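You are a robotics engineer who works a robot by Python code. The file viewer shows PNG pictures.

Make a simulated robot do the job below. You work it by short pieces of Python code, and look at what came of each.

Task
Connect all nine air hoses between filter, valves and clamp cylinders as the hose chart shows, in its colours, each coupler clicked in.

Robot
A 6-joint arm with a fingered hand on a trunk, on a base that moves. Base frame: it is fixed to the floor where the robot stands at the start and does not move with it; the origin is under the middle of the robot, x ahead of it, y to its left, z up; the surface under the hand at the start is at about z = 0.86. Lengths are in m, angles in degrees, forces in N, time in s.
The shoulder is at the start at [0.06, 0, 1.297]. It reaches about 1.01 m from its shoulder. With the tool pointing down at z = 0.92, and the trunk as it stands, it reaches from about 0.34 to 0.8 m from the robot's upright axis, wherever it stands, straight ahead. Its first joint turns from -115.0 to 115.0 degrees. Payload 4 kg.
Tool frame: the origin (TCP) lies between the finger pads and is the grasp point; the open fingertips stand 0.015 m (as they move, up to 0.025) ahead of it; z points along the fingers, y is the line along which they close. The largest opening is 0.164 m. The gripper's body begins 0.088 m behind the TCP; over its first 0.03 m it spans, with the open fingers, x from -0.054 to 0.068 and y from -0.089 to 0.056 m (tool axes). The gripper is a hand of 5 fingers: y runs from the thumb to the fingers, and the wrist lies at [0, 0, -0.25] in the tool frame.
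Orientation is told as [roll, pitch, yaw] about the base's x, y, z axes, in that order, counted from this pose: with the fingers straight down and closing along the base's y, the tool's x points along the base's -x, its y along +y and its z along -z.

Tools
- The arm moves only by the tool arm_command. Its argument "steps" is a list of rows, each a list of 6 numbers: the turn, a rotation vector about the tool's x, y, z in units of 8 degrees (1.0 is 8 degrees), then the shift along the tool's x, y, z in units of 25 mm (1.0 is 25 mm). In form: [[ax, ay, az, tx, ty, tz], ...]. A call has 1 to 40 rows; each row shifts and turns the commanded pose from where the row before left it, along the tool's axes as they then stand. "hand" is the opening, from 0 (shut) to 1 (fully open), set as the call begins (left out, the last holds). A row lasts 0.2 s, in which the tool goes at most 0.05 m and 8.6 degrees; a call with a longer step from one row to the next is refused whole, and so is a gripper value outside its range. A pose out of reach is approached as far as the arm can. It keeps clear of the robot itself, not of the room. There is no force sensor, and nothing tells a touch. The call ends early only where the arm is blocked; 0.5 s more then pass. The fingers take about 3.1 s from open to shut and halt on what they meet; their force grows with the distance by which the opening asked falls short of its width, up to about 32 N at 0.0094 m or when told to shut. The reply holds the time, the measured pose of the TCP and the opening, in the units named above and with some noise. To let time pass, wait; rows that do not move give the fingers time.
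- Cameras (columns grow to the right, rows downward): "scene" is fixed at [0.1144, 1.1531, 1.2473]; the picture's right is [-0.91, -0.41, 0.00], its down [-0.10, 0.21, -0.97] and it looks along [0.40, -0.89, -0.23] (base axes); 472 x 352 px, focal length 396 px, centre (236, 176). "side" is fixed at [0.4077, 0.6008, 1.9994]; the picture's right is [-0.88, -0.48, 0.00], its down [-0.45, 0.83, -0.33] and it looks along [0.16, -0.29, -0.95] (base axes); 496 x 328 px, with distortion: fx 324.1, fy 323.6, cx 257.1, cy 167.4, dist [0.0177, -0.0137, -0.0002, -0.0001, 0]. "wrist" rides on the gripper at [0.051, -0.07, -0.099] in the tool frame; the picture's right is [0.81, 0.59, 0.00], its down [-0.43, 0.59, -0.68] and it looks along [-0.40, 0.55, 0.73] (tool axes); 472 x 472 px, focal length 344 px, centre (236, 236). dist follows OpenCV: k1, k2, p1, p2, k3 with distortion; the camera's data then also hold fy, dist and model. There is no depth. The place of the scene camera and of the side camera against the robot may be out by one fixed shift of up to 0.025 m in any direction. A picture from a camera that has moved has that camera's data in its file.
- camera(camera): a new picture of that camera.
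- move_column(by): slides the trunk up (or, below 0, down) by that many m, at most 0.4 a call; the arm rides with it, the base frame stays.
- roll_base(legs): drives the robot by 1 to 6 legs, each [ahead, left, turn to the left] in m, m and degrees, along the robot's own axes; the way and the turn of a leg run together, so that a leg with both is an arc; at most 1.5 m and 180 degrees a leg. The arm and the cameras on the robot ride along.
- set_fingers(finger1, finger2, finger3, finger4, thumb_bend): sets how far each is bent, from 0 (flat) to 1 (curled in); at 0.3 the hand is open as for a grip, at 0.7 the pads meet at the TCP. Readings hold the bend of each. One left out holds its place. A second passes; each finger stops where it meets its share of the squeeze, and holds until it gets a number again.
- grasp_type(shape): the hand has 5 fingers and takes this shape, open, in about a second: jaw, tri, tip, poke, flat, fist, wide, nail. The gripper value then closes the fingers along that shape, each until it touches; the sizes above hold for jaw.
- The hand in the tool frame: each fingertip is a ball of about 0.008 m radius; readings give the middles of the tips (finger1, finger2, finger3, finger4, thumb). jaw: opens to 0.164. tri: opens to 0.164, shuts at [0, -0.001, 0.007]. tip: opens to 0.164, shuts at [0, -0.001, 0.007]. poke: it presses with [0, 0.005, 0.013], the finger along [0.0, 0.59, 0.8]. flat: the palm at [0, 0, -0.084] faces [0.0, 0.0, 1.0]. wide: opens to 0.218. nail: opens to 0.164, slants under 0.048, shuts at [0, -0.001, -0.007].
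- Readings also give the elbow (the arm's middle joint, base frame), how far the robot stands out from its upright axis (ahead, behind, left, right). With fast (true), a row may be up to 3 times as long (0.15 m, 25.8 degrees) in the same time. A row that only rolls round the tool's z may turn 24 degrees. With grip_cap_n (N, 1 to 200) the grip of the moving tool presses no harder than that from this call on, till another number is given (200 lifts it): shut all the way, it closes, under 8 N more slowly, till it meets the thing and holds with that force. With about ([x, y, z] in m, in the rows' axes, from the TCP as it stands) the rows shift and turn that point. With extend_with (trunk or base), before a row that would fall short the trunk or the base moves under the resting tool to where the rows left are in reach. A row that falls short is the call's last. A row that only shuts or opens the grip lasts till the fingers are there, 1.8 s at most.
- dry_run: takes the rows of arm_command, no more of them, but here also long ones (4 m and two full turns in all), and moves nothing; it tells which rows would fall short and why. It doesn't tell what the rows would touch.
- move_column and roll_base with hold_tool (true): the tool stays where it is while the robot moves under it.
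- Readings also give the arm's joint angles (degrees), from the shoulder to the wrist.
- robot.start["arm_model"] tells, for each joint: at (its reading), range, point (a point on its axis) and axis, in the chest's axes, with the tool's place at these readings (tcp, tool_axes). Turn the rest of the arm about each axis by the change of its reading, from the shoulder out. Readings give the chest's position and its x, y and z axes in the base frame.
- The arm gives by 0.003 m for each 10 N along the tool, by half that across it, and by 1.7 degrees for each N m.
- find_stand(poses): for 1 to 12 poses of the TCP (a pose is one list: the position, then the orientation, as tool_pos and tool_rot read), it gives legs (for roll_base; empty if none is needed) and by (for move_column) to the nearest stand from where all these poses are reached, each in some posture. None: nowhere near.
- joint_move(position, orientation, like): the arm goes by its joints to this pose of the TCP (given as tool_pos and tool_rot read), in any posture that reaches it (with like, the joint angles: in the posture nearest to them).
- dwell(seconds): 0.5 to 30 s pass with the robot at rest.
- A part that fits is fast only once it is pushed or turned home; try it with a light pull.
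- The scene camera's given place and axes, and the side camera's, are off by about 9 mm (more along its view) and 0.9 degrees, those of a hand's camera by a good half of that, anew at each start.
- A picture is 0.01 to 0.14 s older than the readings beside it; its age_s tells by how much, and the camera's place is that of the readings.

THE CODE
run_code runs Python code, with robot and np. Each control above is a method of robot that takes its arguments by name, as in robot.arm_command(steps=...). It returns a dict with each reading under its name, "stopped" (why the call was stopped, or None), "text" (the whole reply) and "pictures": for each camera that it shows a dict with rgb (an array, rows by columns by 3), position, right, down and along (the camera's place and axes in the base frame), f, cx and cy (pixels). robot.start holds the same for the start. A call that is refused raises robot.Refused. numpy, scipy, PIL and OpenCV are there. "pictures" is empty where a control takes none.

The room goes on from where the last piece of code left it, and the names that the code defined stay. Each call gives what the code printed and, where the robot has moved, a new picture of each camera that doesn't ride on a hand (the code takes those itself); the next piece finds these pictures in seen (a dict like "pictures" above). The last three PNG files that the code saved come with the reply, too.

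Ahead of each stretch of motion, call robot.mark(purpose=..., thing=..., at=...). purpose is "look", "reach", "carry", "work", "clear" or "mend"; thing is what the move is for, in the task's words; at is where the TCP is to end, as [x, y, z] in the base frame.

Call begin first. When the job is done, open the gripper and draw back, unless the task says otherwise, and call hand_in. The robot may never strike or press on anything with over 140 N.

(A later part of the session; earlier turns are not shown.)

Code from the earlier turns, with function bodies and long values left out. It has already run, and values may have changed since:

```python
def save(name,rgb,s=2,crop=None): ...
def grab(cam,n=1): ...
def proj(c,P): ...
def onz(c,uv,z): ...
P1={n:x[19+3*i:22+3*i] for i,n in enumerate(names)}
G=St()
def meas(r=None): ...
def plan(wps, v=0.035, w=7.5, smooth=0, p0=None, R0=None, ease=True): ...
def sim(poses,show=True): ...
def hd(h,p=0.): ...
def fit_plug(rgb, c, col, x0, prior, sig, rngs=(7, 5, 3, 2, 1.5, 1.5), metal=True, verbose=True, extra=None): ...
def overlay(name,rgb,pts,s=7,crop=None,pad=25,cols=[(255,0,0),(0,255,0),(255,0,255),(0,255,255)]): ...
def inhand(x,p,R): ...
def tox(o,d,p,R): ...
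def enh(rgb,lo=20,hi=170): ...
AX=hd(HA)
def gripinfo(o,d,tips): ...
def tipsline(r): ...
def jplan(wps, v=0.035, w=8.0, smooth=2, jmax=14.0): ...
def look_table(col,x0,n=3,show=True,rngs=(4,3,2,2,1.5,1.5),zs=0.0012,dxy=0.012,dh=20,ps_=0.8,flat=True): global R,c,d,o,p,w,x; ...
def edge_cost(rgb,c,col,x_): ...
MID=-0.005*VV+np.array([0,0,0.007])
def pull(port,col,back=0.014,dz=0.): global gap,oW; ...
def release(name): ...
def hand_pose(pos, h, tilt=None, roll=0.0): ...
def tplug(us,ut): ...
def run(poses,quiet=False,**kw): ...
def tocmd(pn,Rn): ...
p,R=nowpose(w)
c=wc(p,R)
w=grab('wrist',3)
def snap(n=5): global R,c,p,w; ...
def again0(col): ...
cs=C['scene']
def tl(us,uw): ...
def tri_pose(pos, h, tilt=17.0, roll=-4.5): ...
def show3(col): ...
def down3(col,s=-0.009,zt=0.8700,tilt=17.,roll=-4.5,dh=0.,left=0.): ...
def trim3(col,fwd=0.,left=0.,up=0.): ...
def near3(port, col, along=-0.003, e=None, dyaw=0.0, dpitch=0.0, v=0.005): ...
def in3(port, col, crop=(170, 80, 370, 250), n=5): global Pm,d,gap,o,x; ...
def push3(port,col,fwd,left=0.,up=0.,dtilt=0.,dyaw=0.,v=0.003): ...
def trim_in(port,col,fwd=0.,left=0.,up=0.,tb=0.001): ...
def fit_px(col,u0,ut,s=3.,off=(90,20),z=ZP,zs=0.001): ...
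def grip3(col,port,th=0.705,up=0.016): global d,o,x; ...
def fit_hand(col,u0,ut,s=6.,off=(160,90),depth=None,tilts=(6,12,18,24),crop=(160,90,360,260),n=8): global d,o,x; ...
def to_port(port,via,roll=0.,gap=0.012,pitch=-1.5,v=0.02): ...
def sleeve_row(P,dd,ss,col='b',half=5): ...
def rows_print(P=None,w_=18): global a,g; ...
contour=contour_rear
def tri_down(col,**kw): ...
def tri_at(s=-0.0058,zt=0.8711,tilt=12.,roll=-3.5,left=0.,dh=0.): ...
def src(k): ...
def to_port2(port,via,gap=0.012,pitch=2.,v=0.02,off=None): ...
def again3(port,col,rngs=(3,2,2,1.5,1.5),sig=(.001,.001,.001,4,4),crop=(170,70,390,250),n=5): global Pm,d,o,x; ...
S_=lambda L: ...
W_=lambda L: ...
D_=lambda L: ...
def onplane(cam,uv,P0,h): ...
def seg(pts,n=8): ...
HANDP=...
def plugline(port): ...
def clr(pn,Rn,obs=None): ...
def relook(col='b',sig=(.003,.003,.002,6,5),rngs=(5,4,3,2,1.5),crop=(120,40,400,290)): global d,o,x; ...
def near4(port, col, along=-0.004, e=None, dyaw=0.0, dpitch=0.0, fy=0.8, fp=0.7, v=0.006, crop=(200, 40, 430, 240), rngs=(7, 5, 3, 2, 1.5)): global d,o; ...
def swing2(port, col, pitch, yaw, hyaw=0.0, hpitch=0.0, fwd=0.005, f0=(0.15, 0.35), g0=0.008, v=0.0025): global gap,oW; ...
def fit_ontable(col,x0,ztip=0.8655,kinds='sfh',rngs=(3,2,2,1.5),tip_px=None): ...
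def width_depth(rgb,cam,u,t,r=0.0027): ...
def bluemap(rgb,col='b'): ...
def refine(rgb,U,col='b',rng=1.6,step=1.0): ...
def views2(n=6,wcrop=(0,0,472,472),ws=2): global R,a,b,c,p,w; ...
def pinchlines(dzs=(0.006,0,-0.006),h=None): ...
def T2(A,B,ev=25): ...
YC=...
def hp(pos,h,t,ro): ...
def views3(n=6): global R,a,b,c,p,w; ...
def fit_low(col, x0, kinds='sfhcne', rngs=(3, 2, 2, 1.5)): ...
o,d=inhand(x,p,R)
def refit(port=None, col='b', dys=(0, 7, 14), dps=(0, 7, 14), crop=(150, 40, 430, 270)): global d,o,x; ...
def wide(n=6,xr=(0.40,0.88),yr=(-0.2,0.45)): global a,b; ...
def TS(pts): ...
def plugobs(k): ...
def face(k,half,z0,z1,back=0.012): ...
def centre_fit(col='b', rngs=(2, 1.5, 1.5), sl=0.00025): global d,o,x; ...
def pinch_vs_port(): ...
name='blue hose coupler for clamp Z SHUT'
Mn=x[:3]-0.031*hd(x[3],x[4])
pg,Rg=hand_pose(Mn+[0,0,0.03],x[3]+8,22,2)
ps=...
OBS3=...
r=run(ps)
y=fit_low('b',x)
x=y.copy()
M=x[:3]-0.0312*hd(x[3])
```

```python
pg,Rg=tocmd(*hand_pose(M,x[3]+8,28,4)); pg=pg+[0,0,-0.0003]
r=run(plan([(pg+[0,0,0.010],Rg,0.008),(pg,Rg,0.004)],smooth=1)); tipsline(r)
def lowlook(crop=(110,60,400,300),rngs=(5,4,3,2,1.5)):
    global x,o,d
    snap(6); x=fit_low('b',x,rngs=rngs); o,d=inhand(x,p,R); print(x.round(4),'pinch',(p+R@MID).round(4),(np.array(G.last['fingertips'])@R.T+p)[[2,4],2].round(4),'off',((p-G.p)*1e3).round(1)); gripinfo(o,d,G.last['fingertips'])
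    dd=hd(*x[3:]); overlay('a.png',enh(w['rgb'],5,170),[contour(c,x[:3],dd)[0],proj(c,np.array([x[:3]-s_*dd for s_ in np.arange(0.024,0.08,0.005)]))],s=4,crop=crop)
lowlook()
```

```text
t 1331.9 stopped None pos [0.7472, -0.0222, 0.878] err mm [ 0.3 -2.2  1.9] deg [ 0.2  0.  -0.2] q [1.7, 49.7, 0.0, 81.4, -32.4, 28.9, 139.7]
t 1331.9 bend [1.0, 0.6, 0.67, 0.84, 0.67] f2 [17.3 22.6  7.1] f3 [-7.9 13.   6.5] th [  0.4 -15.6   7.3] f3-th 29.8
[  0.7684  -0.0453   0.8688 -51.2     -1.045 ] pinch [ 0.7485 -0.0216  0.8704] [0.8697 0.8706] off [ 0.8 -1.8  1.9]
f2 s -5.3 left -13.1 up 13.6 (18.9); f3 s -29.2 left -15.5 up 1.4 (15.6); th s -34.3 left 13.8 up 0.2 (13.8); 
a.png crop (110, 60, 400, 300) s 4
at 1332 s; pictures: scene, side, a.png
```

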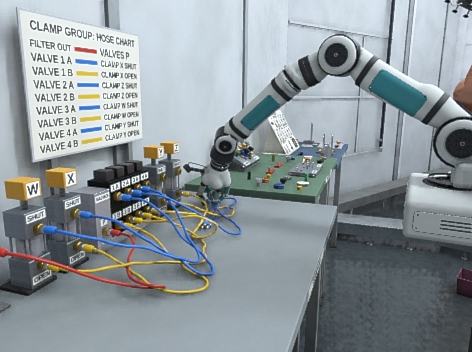

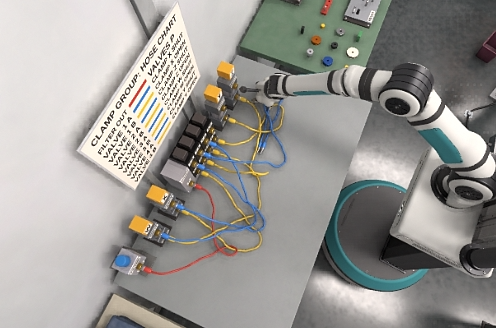

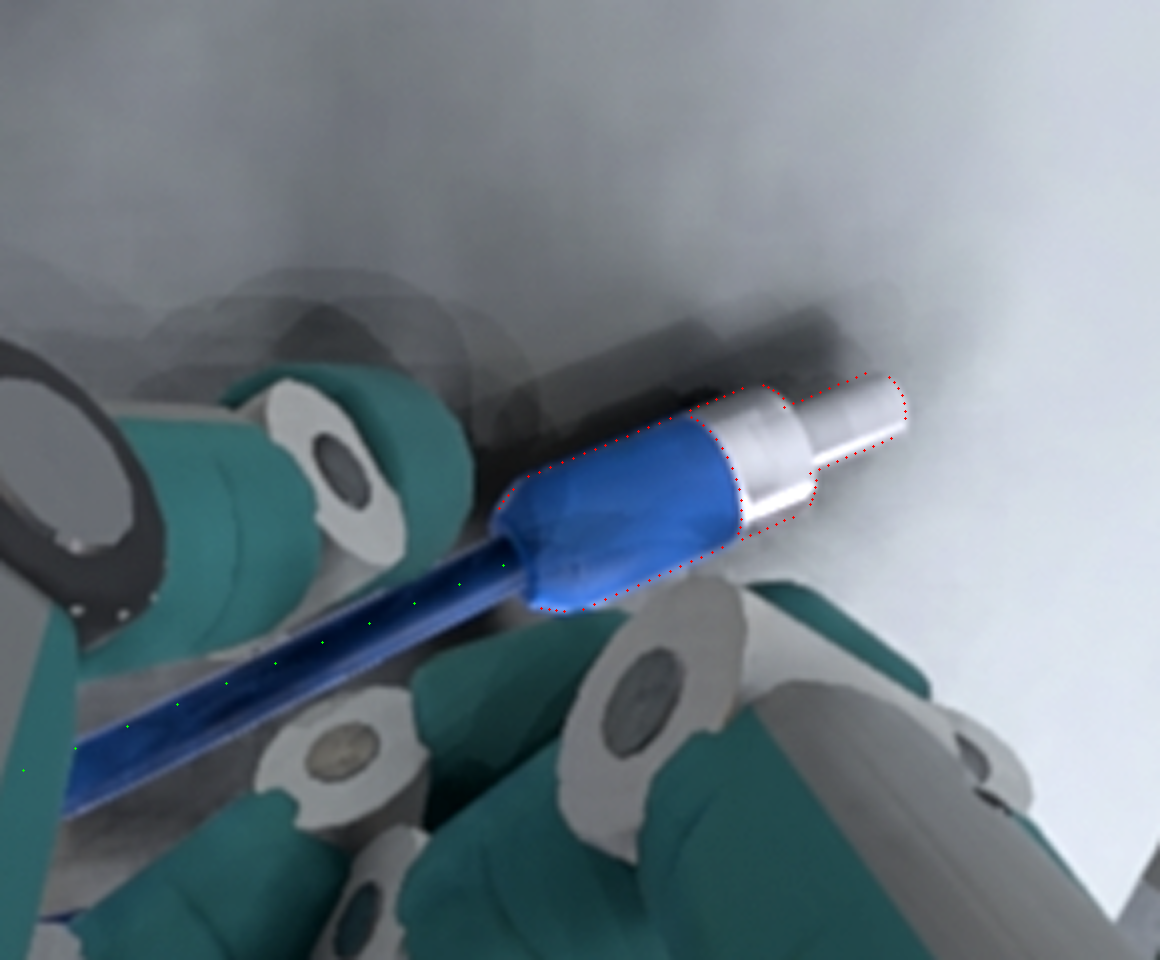

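```python
lf=np.cross([0,0,1.],hd(x[3]))
r=run(plan([(G.p+lf*0.0005+hd(x[3])*0.0005+[0,0,-0.002],G.R,0.002)])); print((np.array(r['fingertips'])@meas()[1].T+meas()[0])[[2,4],2])
r=robot.set_fingers(finger3=0.718,thumb_bend=0.707); G.last=r; tipsline(r)
lowlook(rngs=(4,3,2,1.5)); save('b.png',enh(w['rgb'],5,170),4,(110,60,400,300))
robot.mark(purpose='carry',thing=name,at=[float(v) for v in P1['ZS']-AX*0.04])
r=run(plan([(G.p+[-0.003,0.002,0.016],G.R,0.005)],smooth=0.5)); tipsline(r)
snap(); x=tox(o,d,p,R); relook(rngs=(7,5,4,3,2,1.5),crop=(110,60,400,300)); y=centre_fit()
```

```text
t 1333.0 stopped None pos [0.748, -0.0204, 0.8797] err mm [ 0.4 -0.3  5.6] deg [ 0.3 -0.5 -0.1] q [1.5, 49.6, 0.0, 81.4, -33.0, 28.6, 140.4]
[0.87016065 0.87229698]
t 1334.3 bend [1.0, 0.6, 0.7, 0.84, 0.7] f2 [17.3 22.6  7.1] f3 [-5.2  3.3  7.5] th [ -0.5 -10.9   8. ] f3-th 15.0
[  0.7696  -0.0427   0.8704 -49.9026   5.5738] pinch [ 0.7491 -0.0204  0.8713] [0.8701 0.8708] off [ 0.5 -0.5  4.7]
f2 s -3.6 left -14.1 up 13.8 (19.7); f3 s -30.0 left -5.9 up 3.2 (6.7); th s -31.6 left 9.0 up 2.7 (9.4); 
a.png crop (110, 60, 400, 300) s 4
t 1335.6 stopped None pos [0.744, -0.0191, 0.8909] err mm [-0.6 -1.   0.8] deg [ 0.4 -0.4 -0. ] q [1.4, 47.7, 0.0, 82.8, -32.3, 29.0, 139.7]
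t 1335.6 bend [1.0, 0.6, 0.7, 0.84, 0.7] f2 [17.3 22.6  7.1] f3 [-5.3  3.   8.7] th [  1.1 -13.7   8.8] f3-th 17.9
fit [ 0.767  -0.0375  0.8782] [-47.7  -2.4] {'s': (23, -0.05), 'f': (15, 0.09), 'h': (3, 0.25), 'c': (7, -1.14), 'n': (15, -0.03), 'e': (2, -0.8), 't': (0, None)} sd [0.11 0.38 0.52 0.75 1.44]
[[-4.7, -18.4, 15.7], [-28.8, -8.0, 1.3], [-29.7, 9.7, 2.9]] [-0.7 -0.5  0.5]
f2 s -4.7 left -17.3 up 17.0 (24.2); f3 s -28.8 left -7.9 up 1.8 (8.1); th s -29.7 left 9.9 up 2.2 (10.2); 
a.png crop (110, 60, 400, 300) s 4
centred [  0.7666  -0.0377   0.8774 -50.2014  -7.5975] f2 s -5.3 left -17.2 up 17.2 (24.3); f3 s -28.4 left -8.9 up 0.0 (8.9); th s -30.2 left 8.9 up 0.5 (8.9);
at 1336 s; pictures: scene, side, b.png, a.png
```

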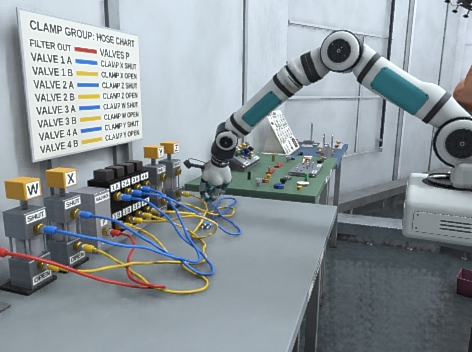

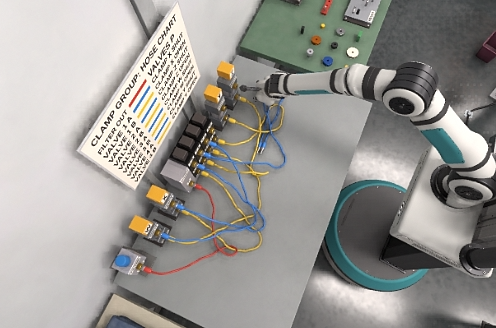

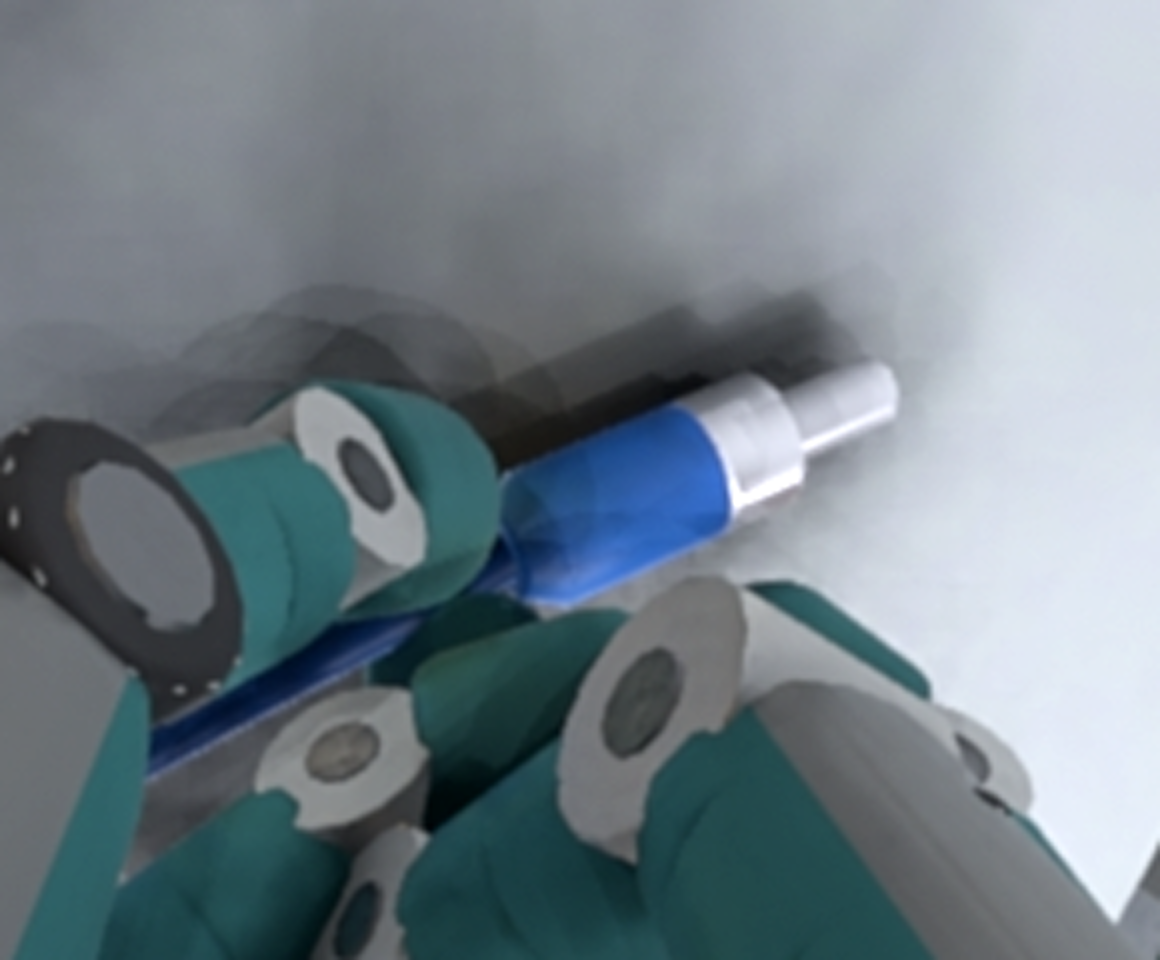

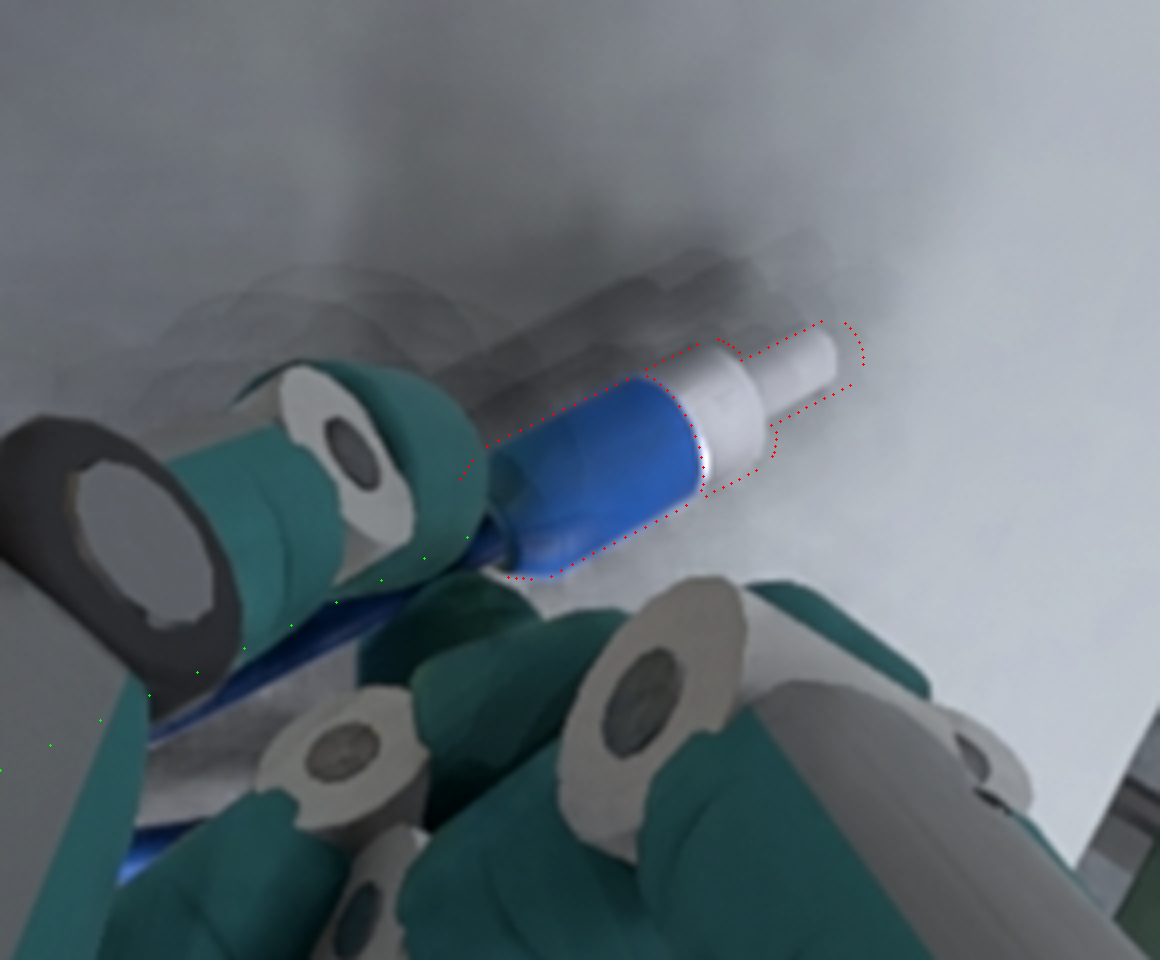

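```python
robot.mark(purpose='carry',thing=name,at=[0.605,0.058,0.885])
ps=plan([(*hp((0.735,-0.016,0.893),-41,27,4),0.010),hp((0.675,0.000,0.897),-22,26,2),hp((0.625,0.028,0.897),0,25,0),hp((0.603,0.055,0.893),14,24,0)+(0.012,)],v=0.02,w=5,smooth=1.3); Q,e=sim(ps)
r=run(ps); tipsline(r); refit(dys=(-14,-7,0),dps=(-8,0,8),crop=(110,20,430,290)); wide(xr=(0.40,0.80),yr=(-0.15,0.35))
```

```text
rows 15 min [  1.  29.   0.  83. -32.  14.  30.] max [  4.  47.   0. 114.  27.  30. 139.] end [  4.  29.   0. 114.  27.  16.  30.] err 0.0 maxstep 11.4
t 1339.0 stopped None pos [0.6039, 0.0552, 0.8997] err mm [ 0.9  0.3 -1. ] deg [ 0.2 -0.3 -0.1] q [4.1, 28.6, 0.0, 114.3, 28.6, 15.7, 27.9]
t 1339.0 bend [1.0, 0.6, 0.7, 0.84, 0.7] f2 [17.3 22.6  7.1] f3 [-4.9  2.6  7.9] th [  1.1 -13.7   8.8] f3-th 17.4
[(59, 4, -11), (59, 4, -11), (59, 3, -12), (59, 4, -11), (60, 4, -11)]
fit [0.6317 0.0596 0.883 ] [  3.6 -11.4] {'s': (28, -0.05), 'f': (15, -0.01), 'h': (4, 0.29), 'c': (13, -0.32), 'n': (17, -0.09), 'e': (10, 0.24), 't': (4, -0.25)} sd [0.22 0.21 0.37 0.3  0.44]
inhand [17.3  8.4 27.5] tilt 35.3 yaw -30.6 cost 60.2 tips [[-5.9, -14.2, 19.5], [-29.4, -6.6, 2.6], [-31.4, 10.7, 1.7]]
a.png crop (110, 20, 430, 290) s 6
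f2 s -5.9 left -14.8 up 19.1 (24.1); f3 s -29.4 left -6.7 up 2.4 (7.1); th s -31.4 left 10.6 up 2.1 (10.8);
at 1339 s; pictures: scene, side, a.png, b.png, top.png
```

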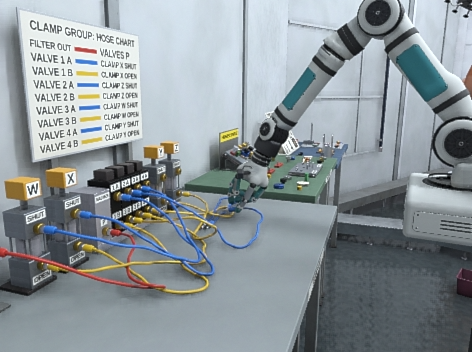

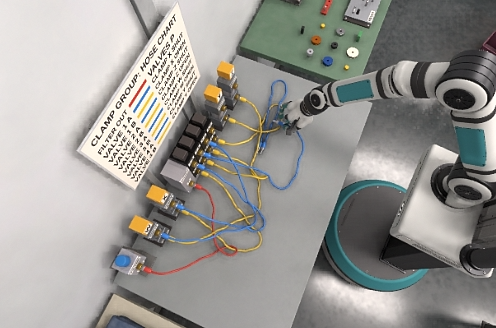

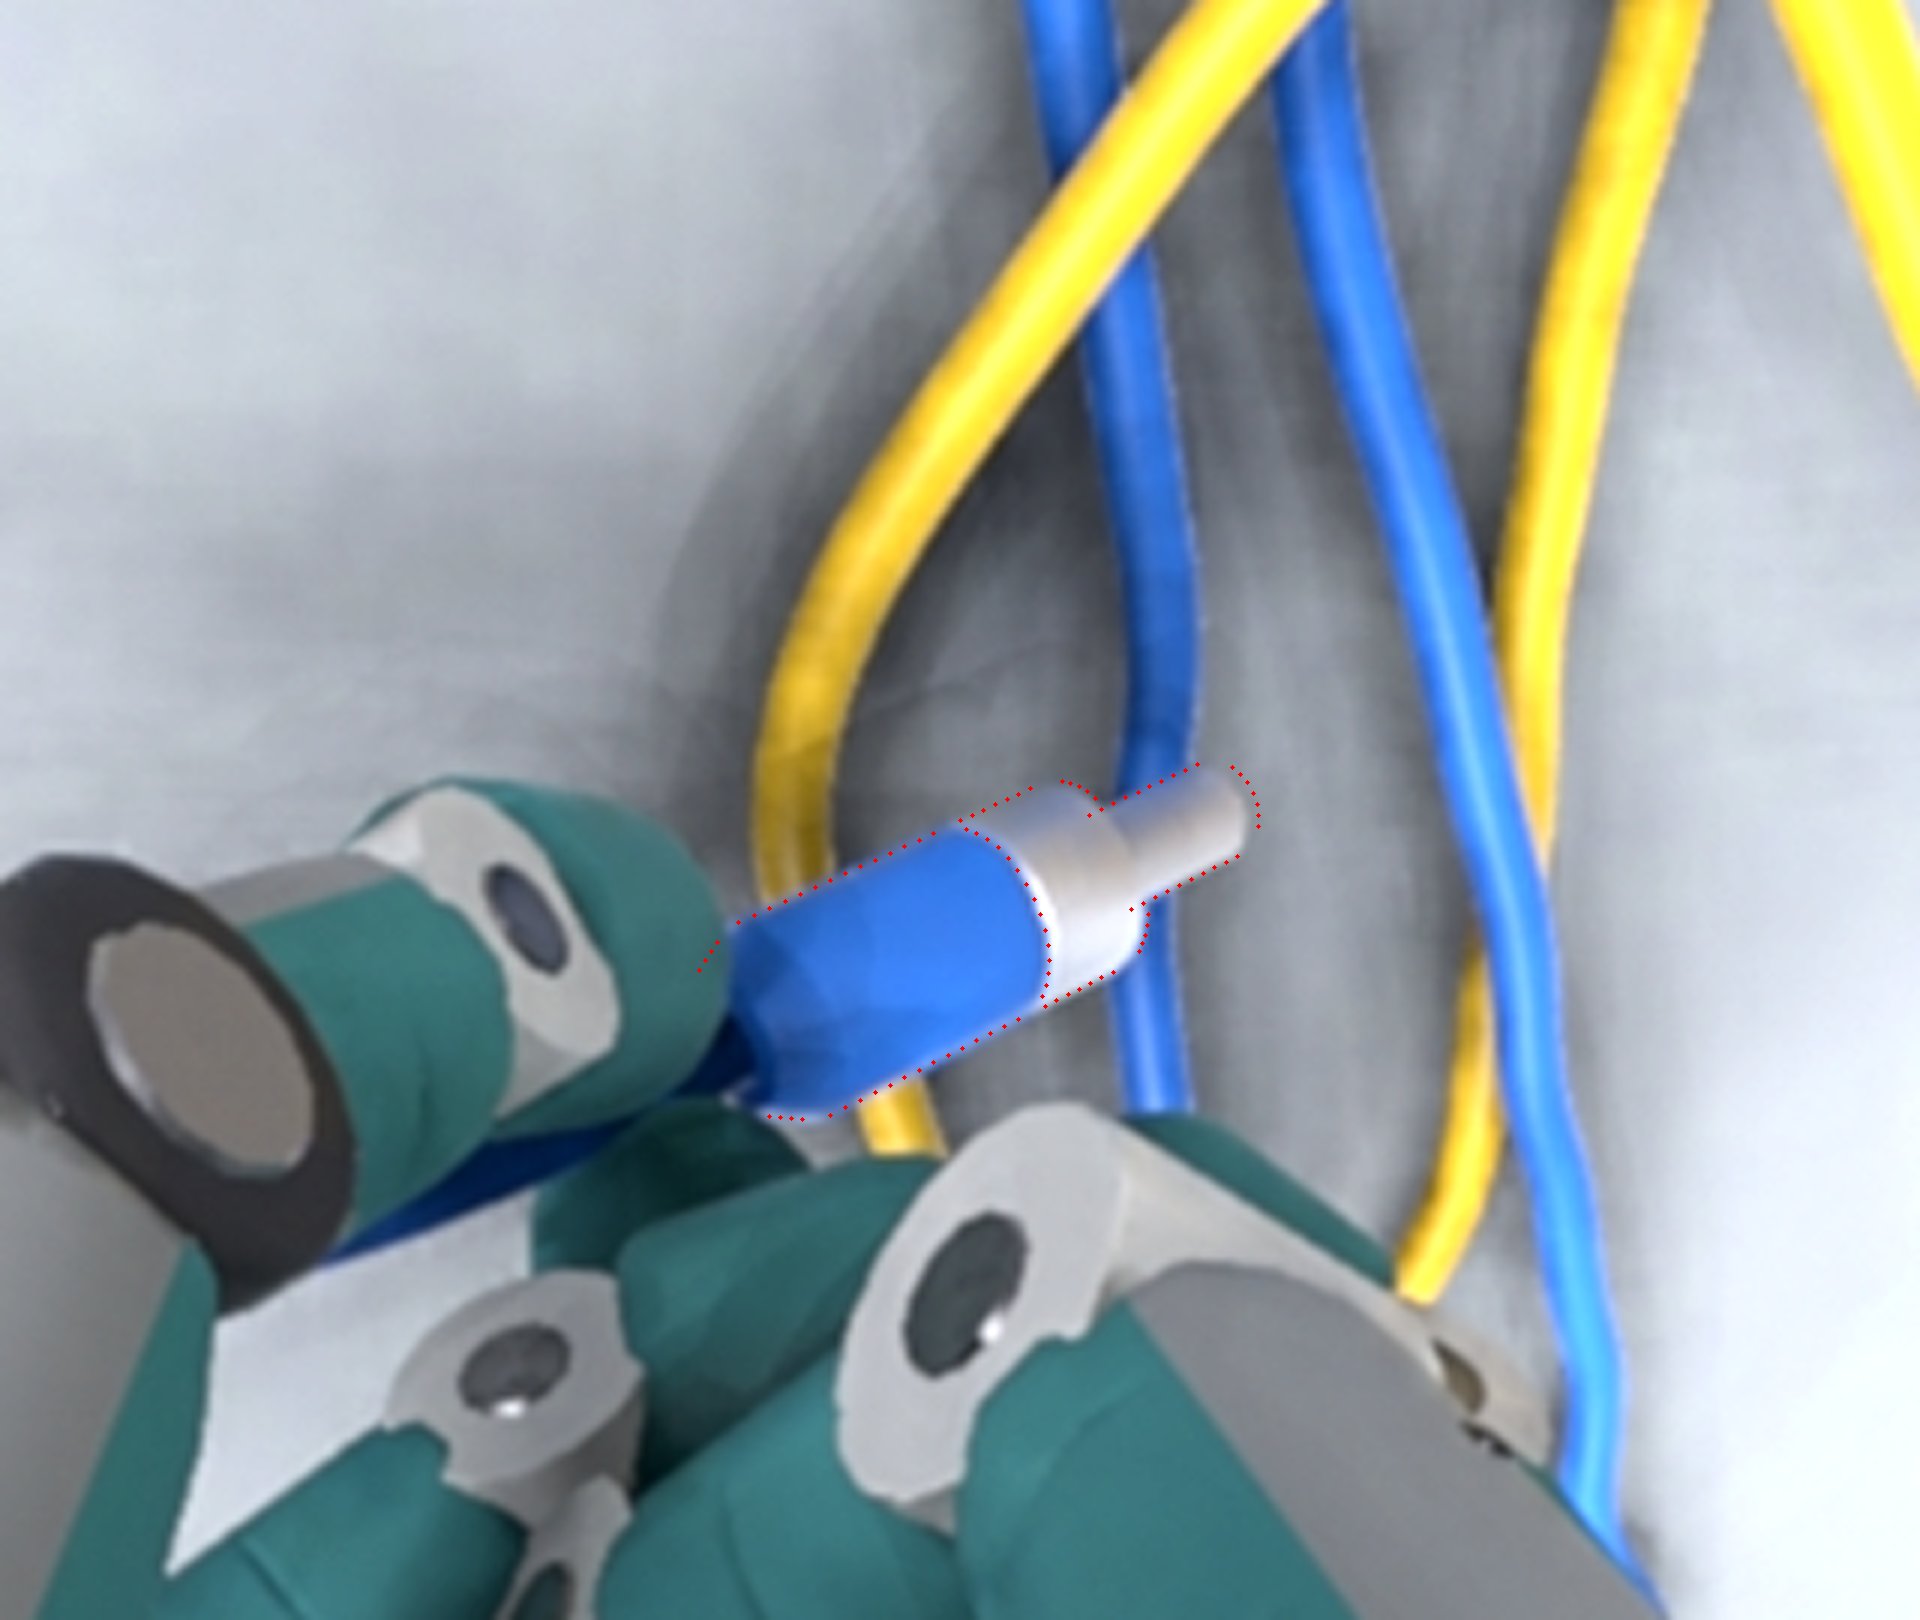

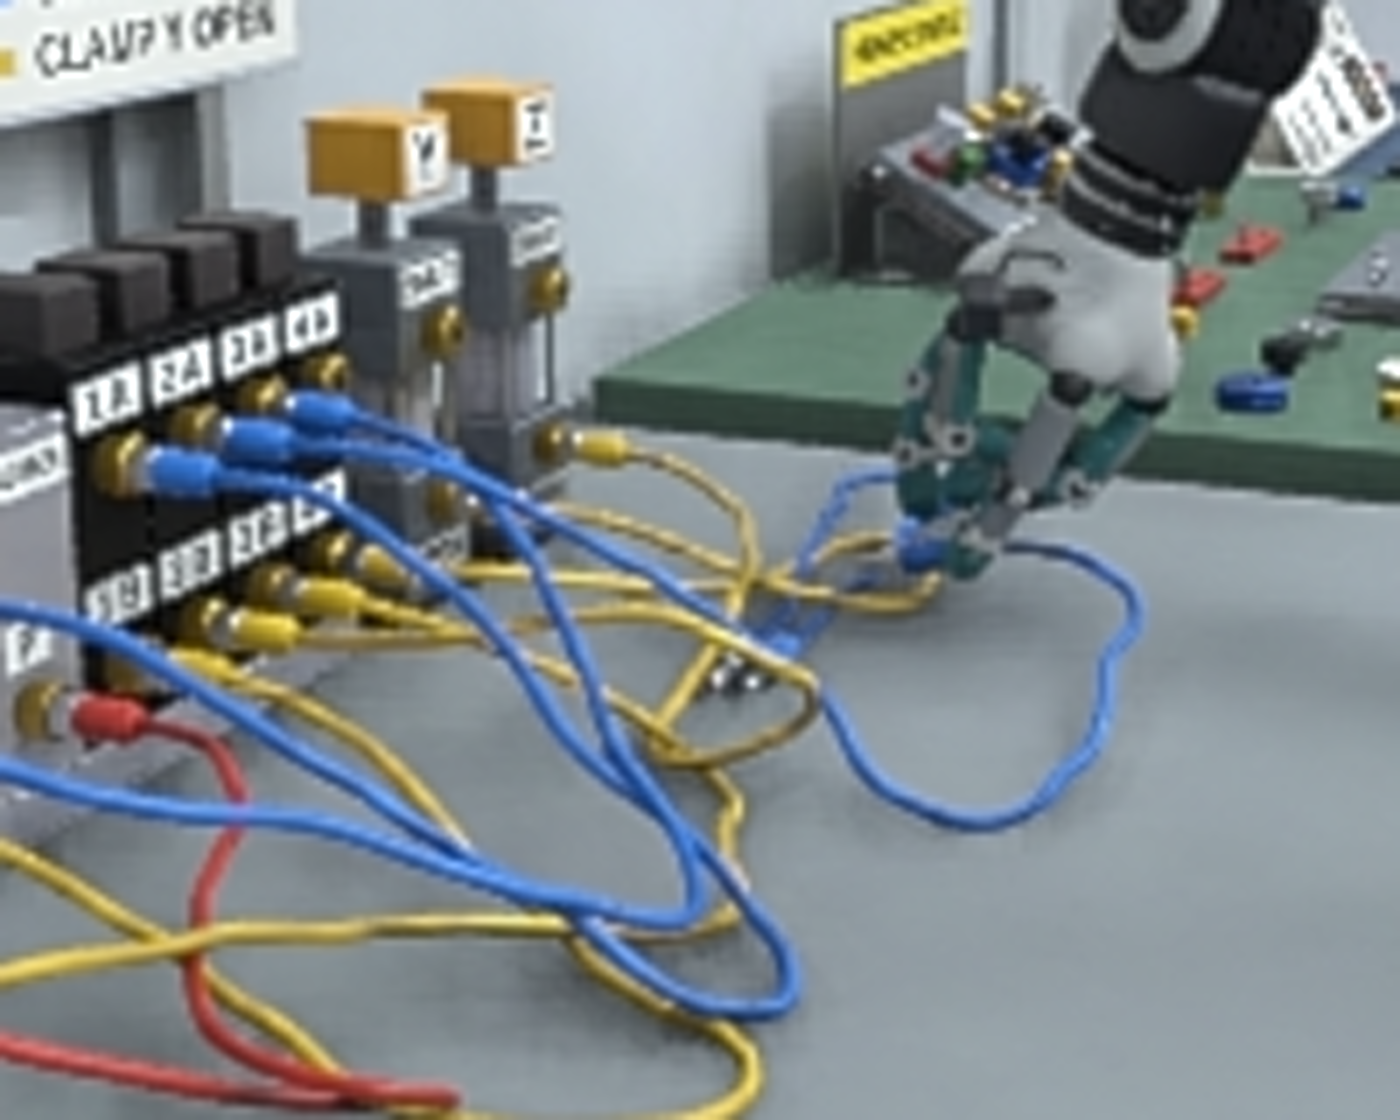

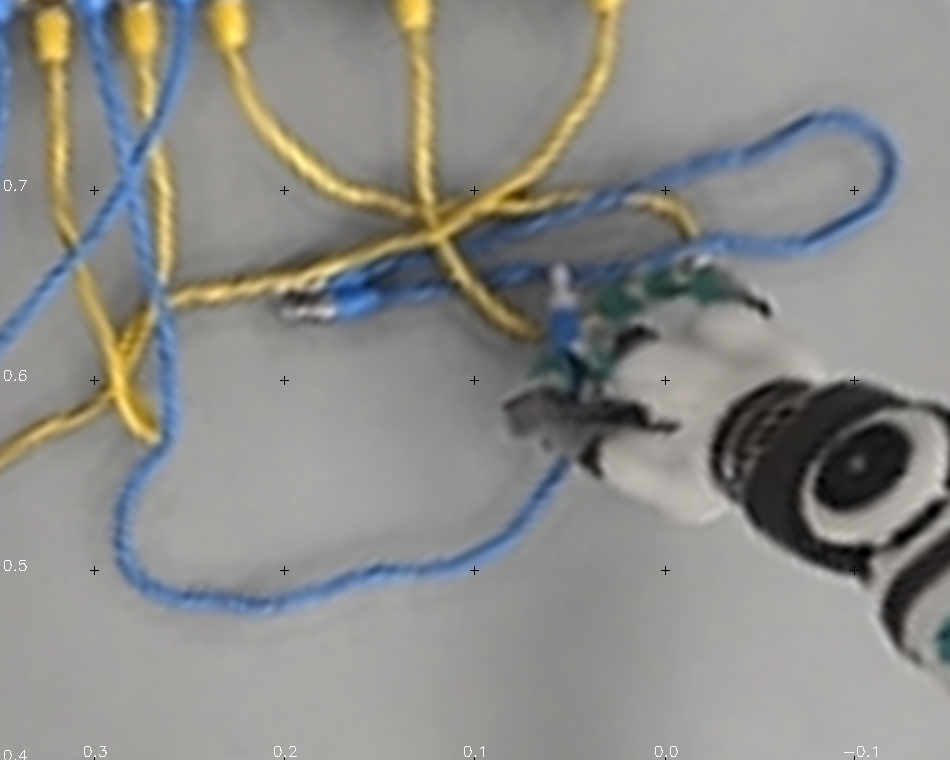

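```python
print([onz(c,np.array(u)/6+[110,20],0.866).round(4).tolist() for u in ((810,690),(793,860),(905,1120),(1160,720),(1150,1060))],(p+R@MID).round(4))
r=run(plan([(G.p+[0.001,0,-0.0125],G.R,0.004)],smooth=0.5)); tipsline(r)
robot.mark(purpose='reach',thing=name,at=[float(v) for v in G.p-[0,0,0.006]])
r=robot.set_fingers(finger3=0.668,thumb_bend=0.668); G.last=r; tipsline(r)
snap(); x=tox(o,d,p,R); x[4]=-6; x[2]=0.875; save('c.png',enh(w['rgb'],5,200),4,(110,60,400,300))
res=[]
for dy in (0,-10,-20):
    x0=x.copy(); x0[3]+=dy; y=fit_plug(w['rgb'],c,'b',x0,x0,np.array([.004,.004,.002,8,6]),rngs=(8,6,4,3,2,1.5),verbose=False); res.append((edge_cost(w['rgb'],c,'b',y),y))
res.sort(key=lambda a_:a_[0]); x=res[0][1]; relook(rngs=(2,1.5),crop=(110,60,400,300)); print((p+R@MID).round(4))
a=grab('scene',16); overlay('b.png',a['rgb'],[proj(cs,np.array([x[:3]-s_*hd(*x[3:]) for s_ in np.arange(-0.024,0.1,0.01)]))],s=22,crop=(215,192,270,227))
```

```text
[[0.6265, 0.0729, 0.866], [0.624, 0.06, 0.866], [0.6323, 0.0338, 0.866], [0.6567, 0.0637, 0.866], [0.6566, 0.0322, 0.866]] [0.6032 0.0553 0.8925]
t 1340.4 stopped None pos [0.6044, 0.053, 0.889] err mm [ 0.4 -1.9  0.8] deg [ 0.2 -0.3 -0.2] q [4.2, 30.3, 0.0, 113.9, 31.2, 14.6, 25.3]
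t 1340.4 bend [1.0, 0.6, 0.7, 0.84, 0.7] f2 [17.3 22.6  7.1] f3 [-4.9  2.6  7.9] th [  1.1 -13.7   8.8] f3-th 17.4
t 1341.6 bend [1.0, 0.6, 0.65, 0.84, 0.66] f2 [17.3 22.6  7.1] f3 [-10.5  14.5   7.1] th [ -0.4 -15.2   5.9] f3-th 31.4
fit [0.6315 0.0552 0.8764] [3.9 3.1] {'s': (3, -0.23), 'f': (0, None), 'h': (2, 0.62), 'c': (1, -0.32), 'n': (11, -0.15), 'e': (6, 0.19), 't': (5, -0.12)} sd [0.73 0.72 1.18 0.9  1.37]
[[0.6, -11.0, 15.6], [-25.8, -16.4, 5.0], [-31.3, 14.5, 6.8]] [ 0.6 -0.7  0.8]
f2 s 0.6 left -10.7 up 15.7 (19.0); f3 s -25.8 left -16.3 up 5.3 (17.1); th s -31.3 left 14.6 up 6.6 (16.0); 
a.png crop (110, 60, 400, 300) s 4
[0.6046 0.0543 0.8813]
b.png crop (215, 192, 270, 227) s 22
at 1342 s; pictures: scene, side, c.png, a.png, b.png
```

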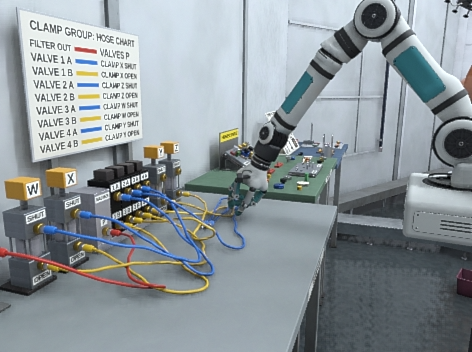

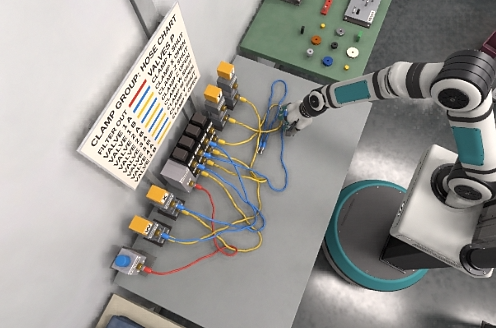

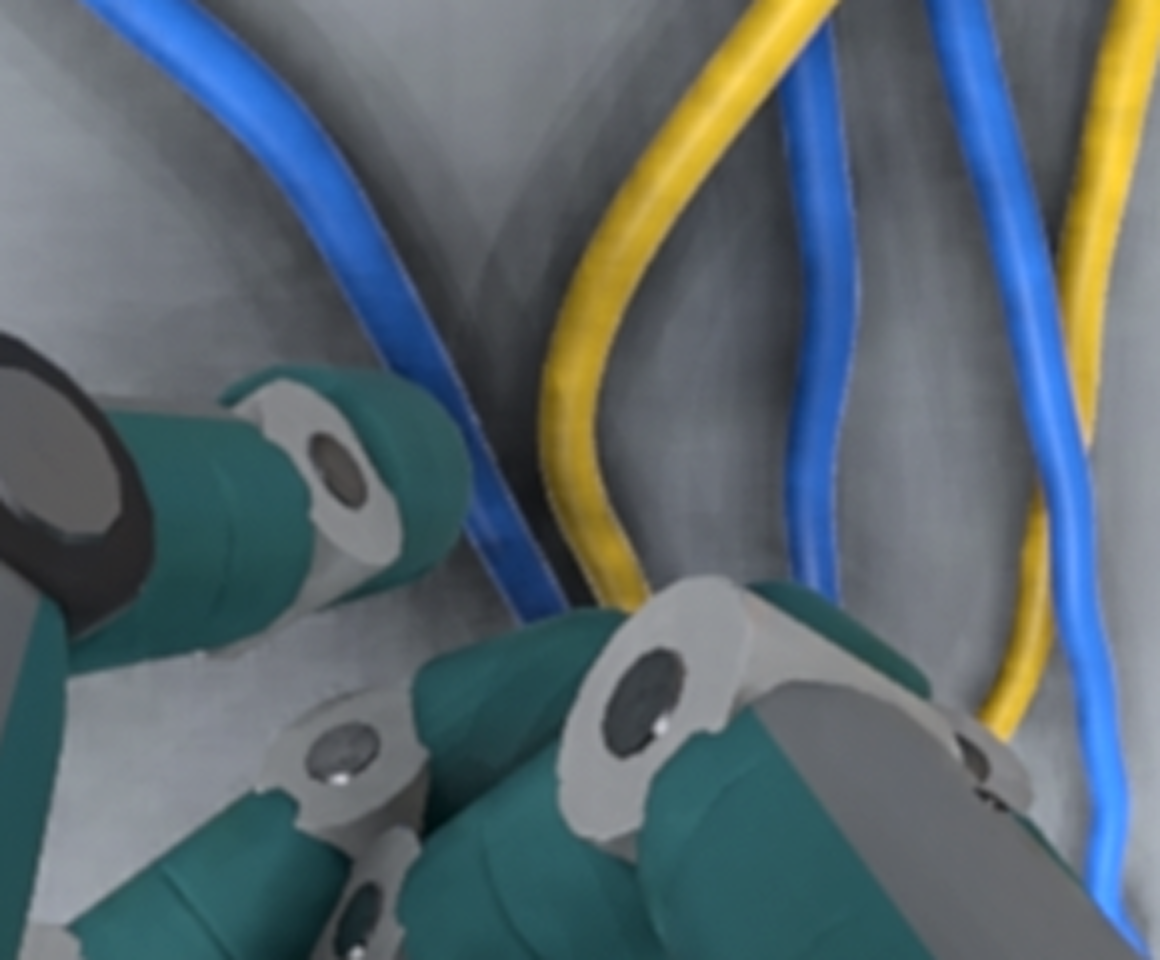

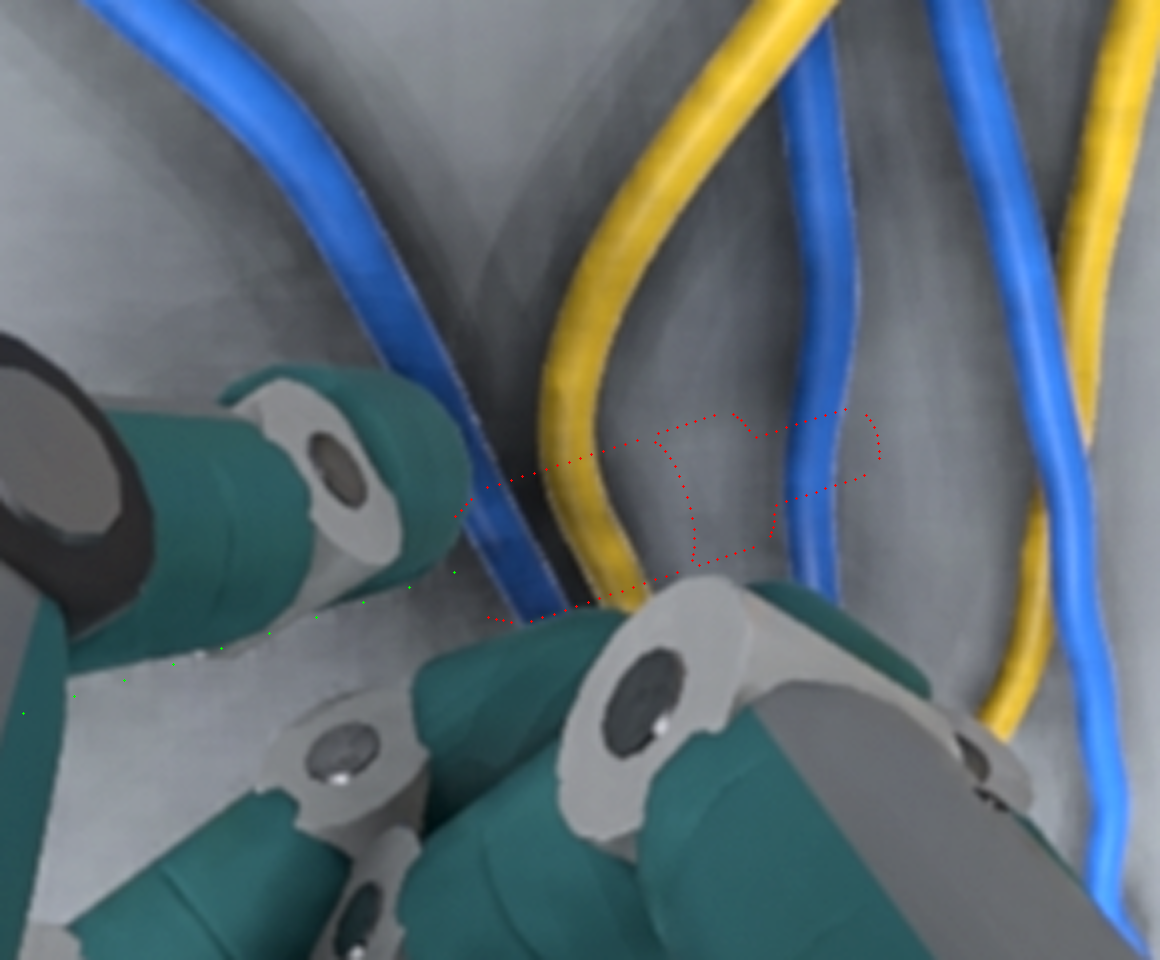

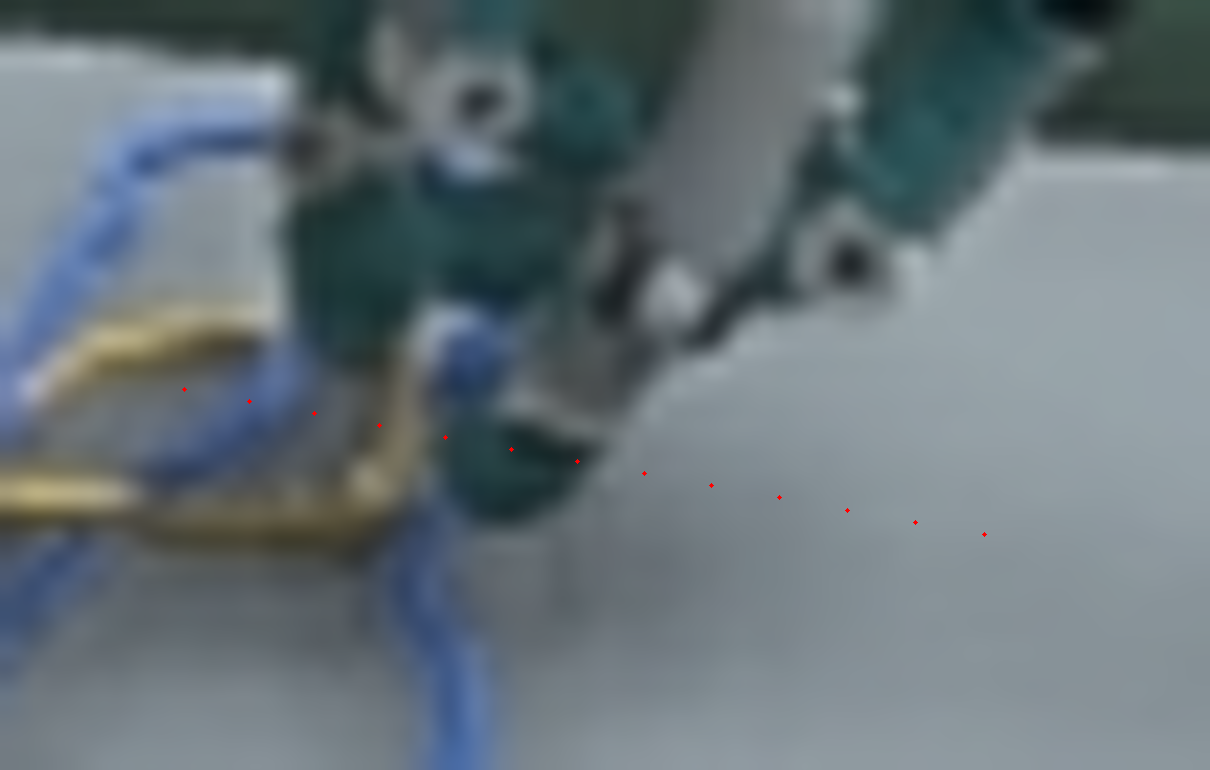

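```python
print([onz(c,np.array(u)/4+[110,60],0.865).round(4).tolist() for u in ((130,10),(290,150),(400,360),(480,500),(545,615))])
wide(n=10,xr=(0.40,0.80),yr=(-0.15,0.35)); save('a.png',w['rgb'],2)
```

```text
[[0.5892, 0.1082, 0.865], [0.6005, 0.095, 0.865], [0.608, 0.0733, 0.865], [0.6148, 0.0554, 0.865], [0.6212, 0.0383, 0.865]]
at 1342 s; pictures: b.png, top.png, a.png
```

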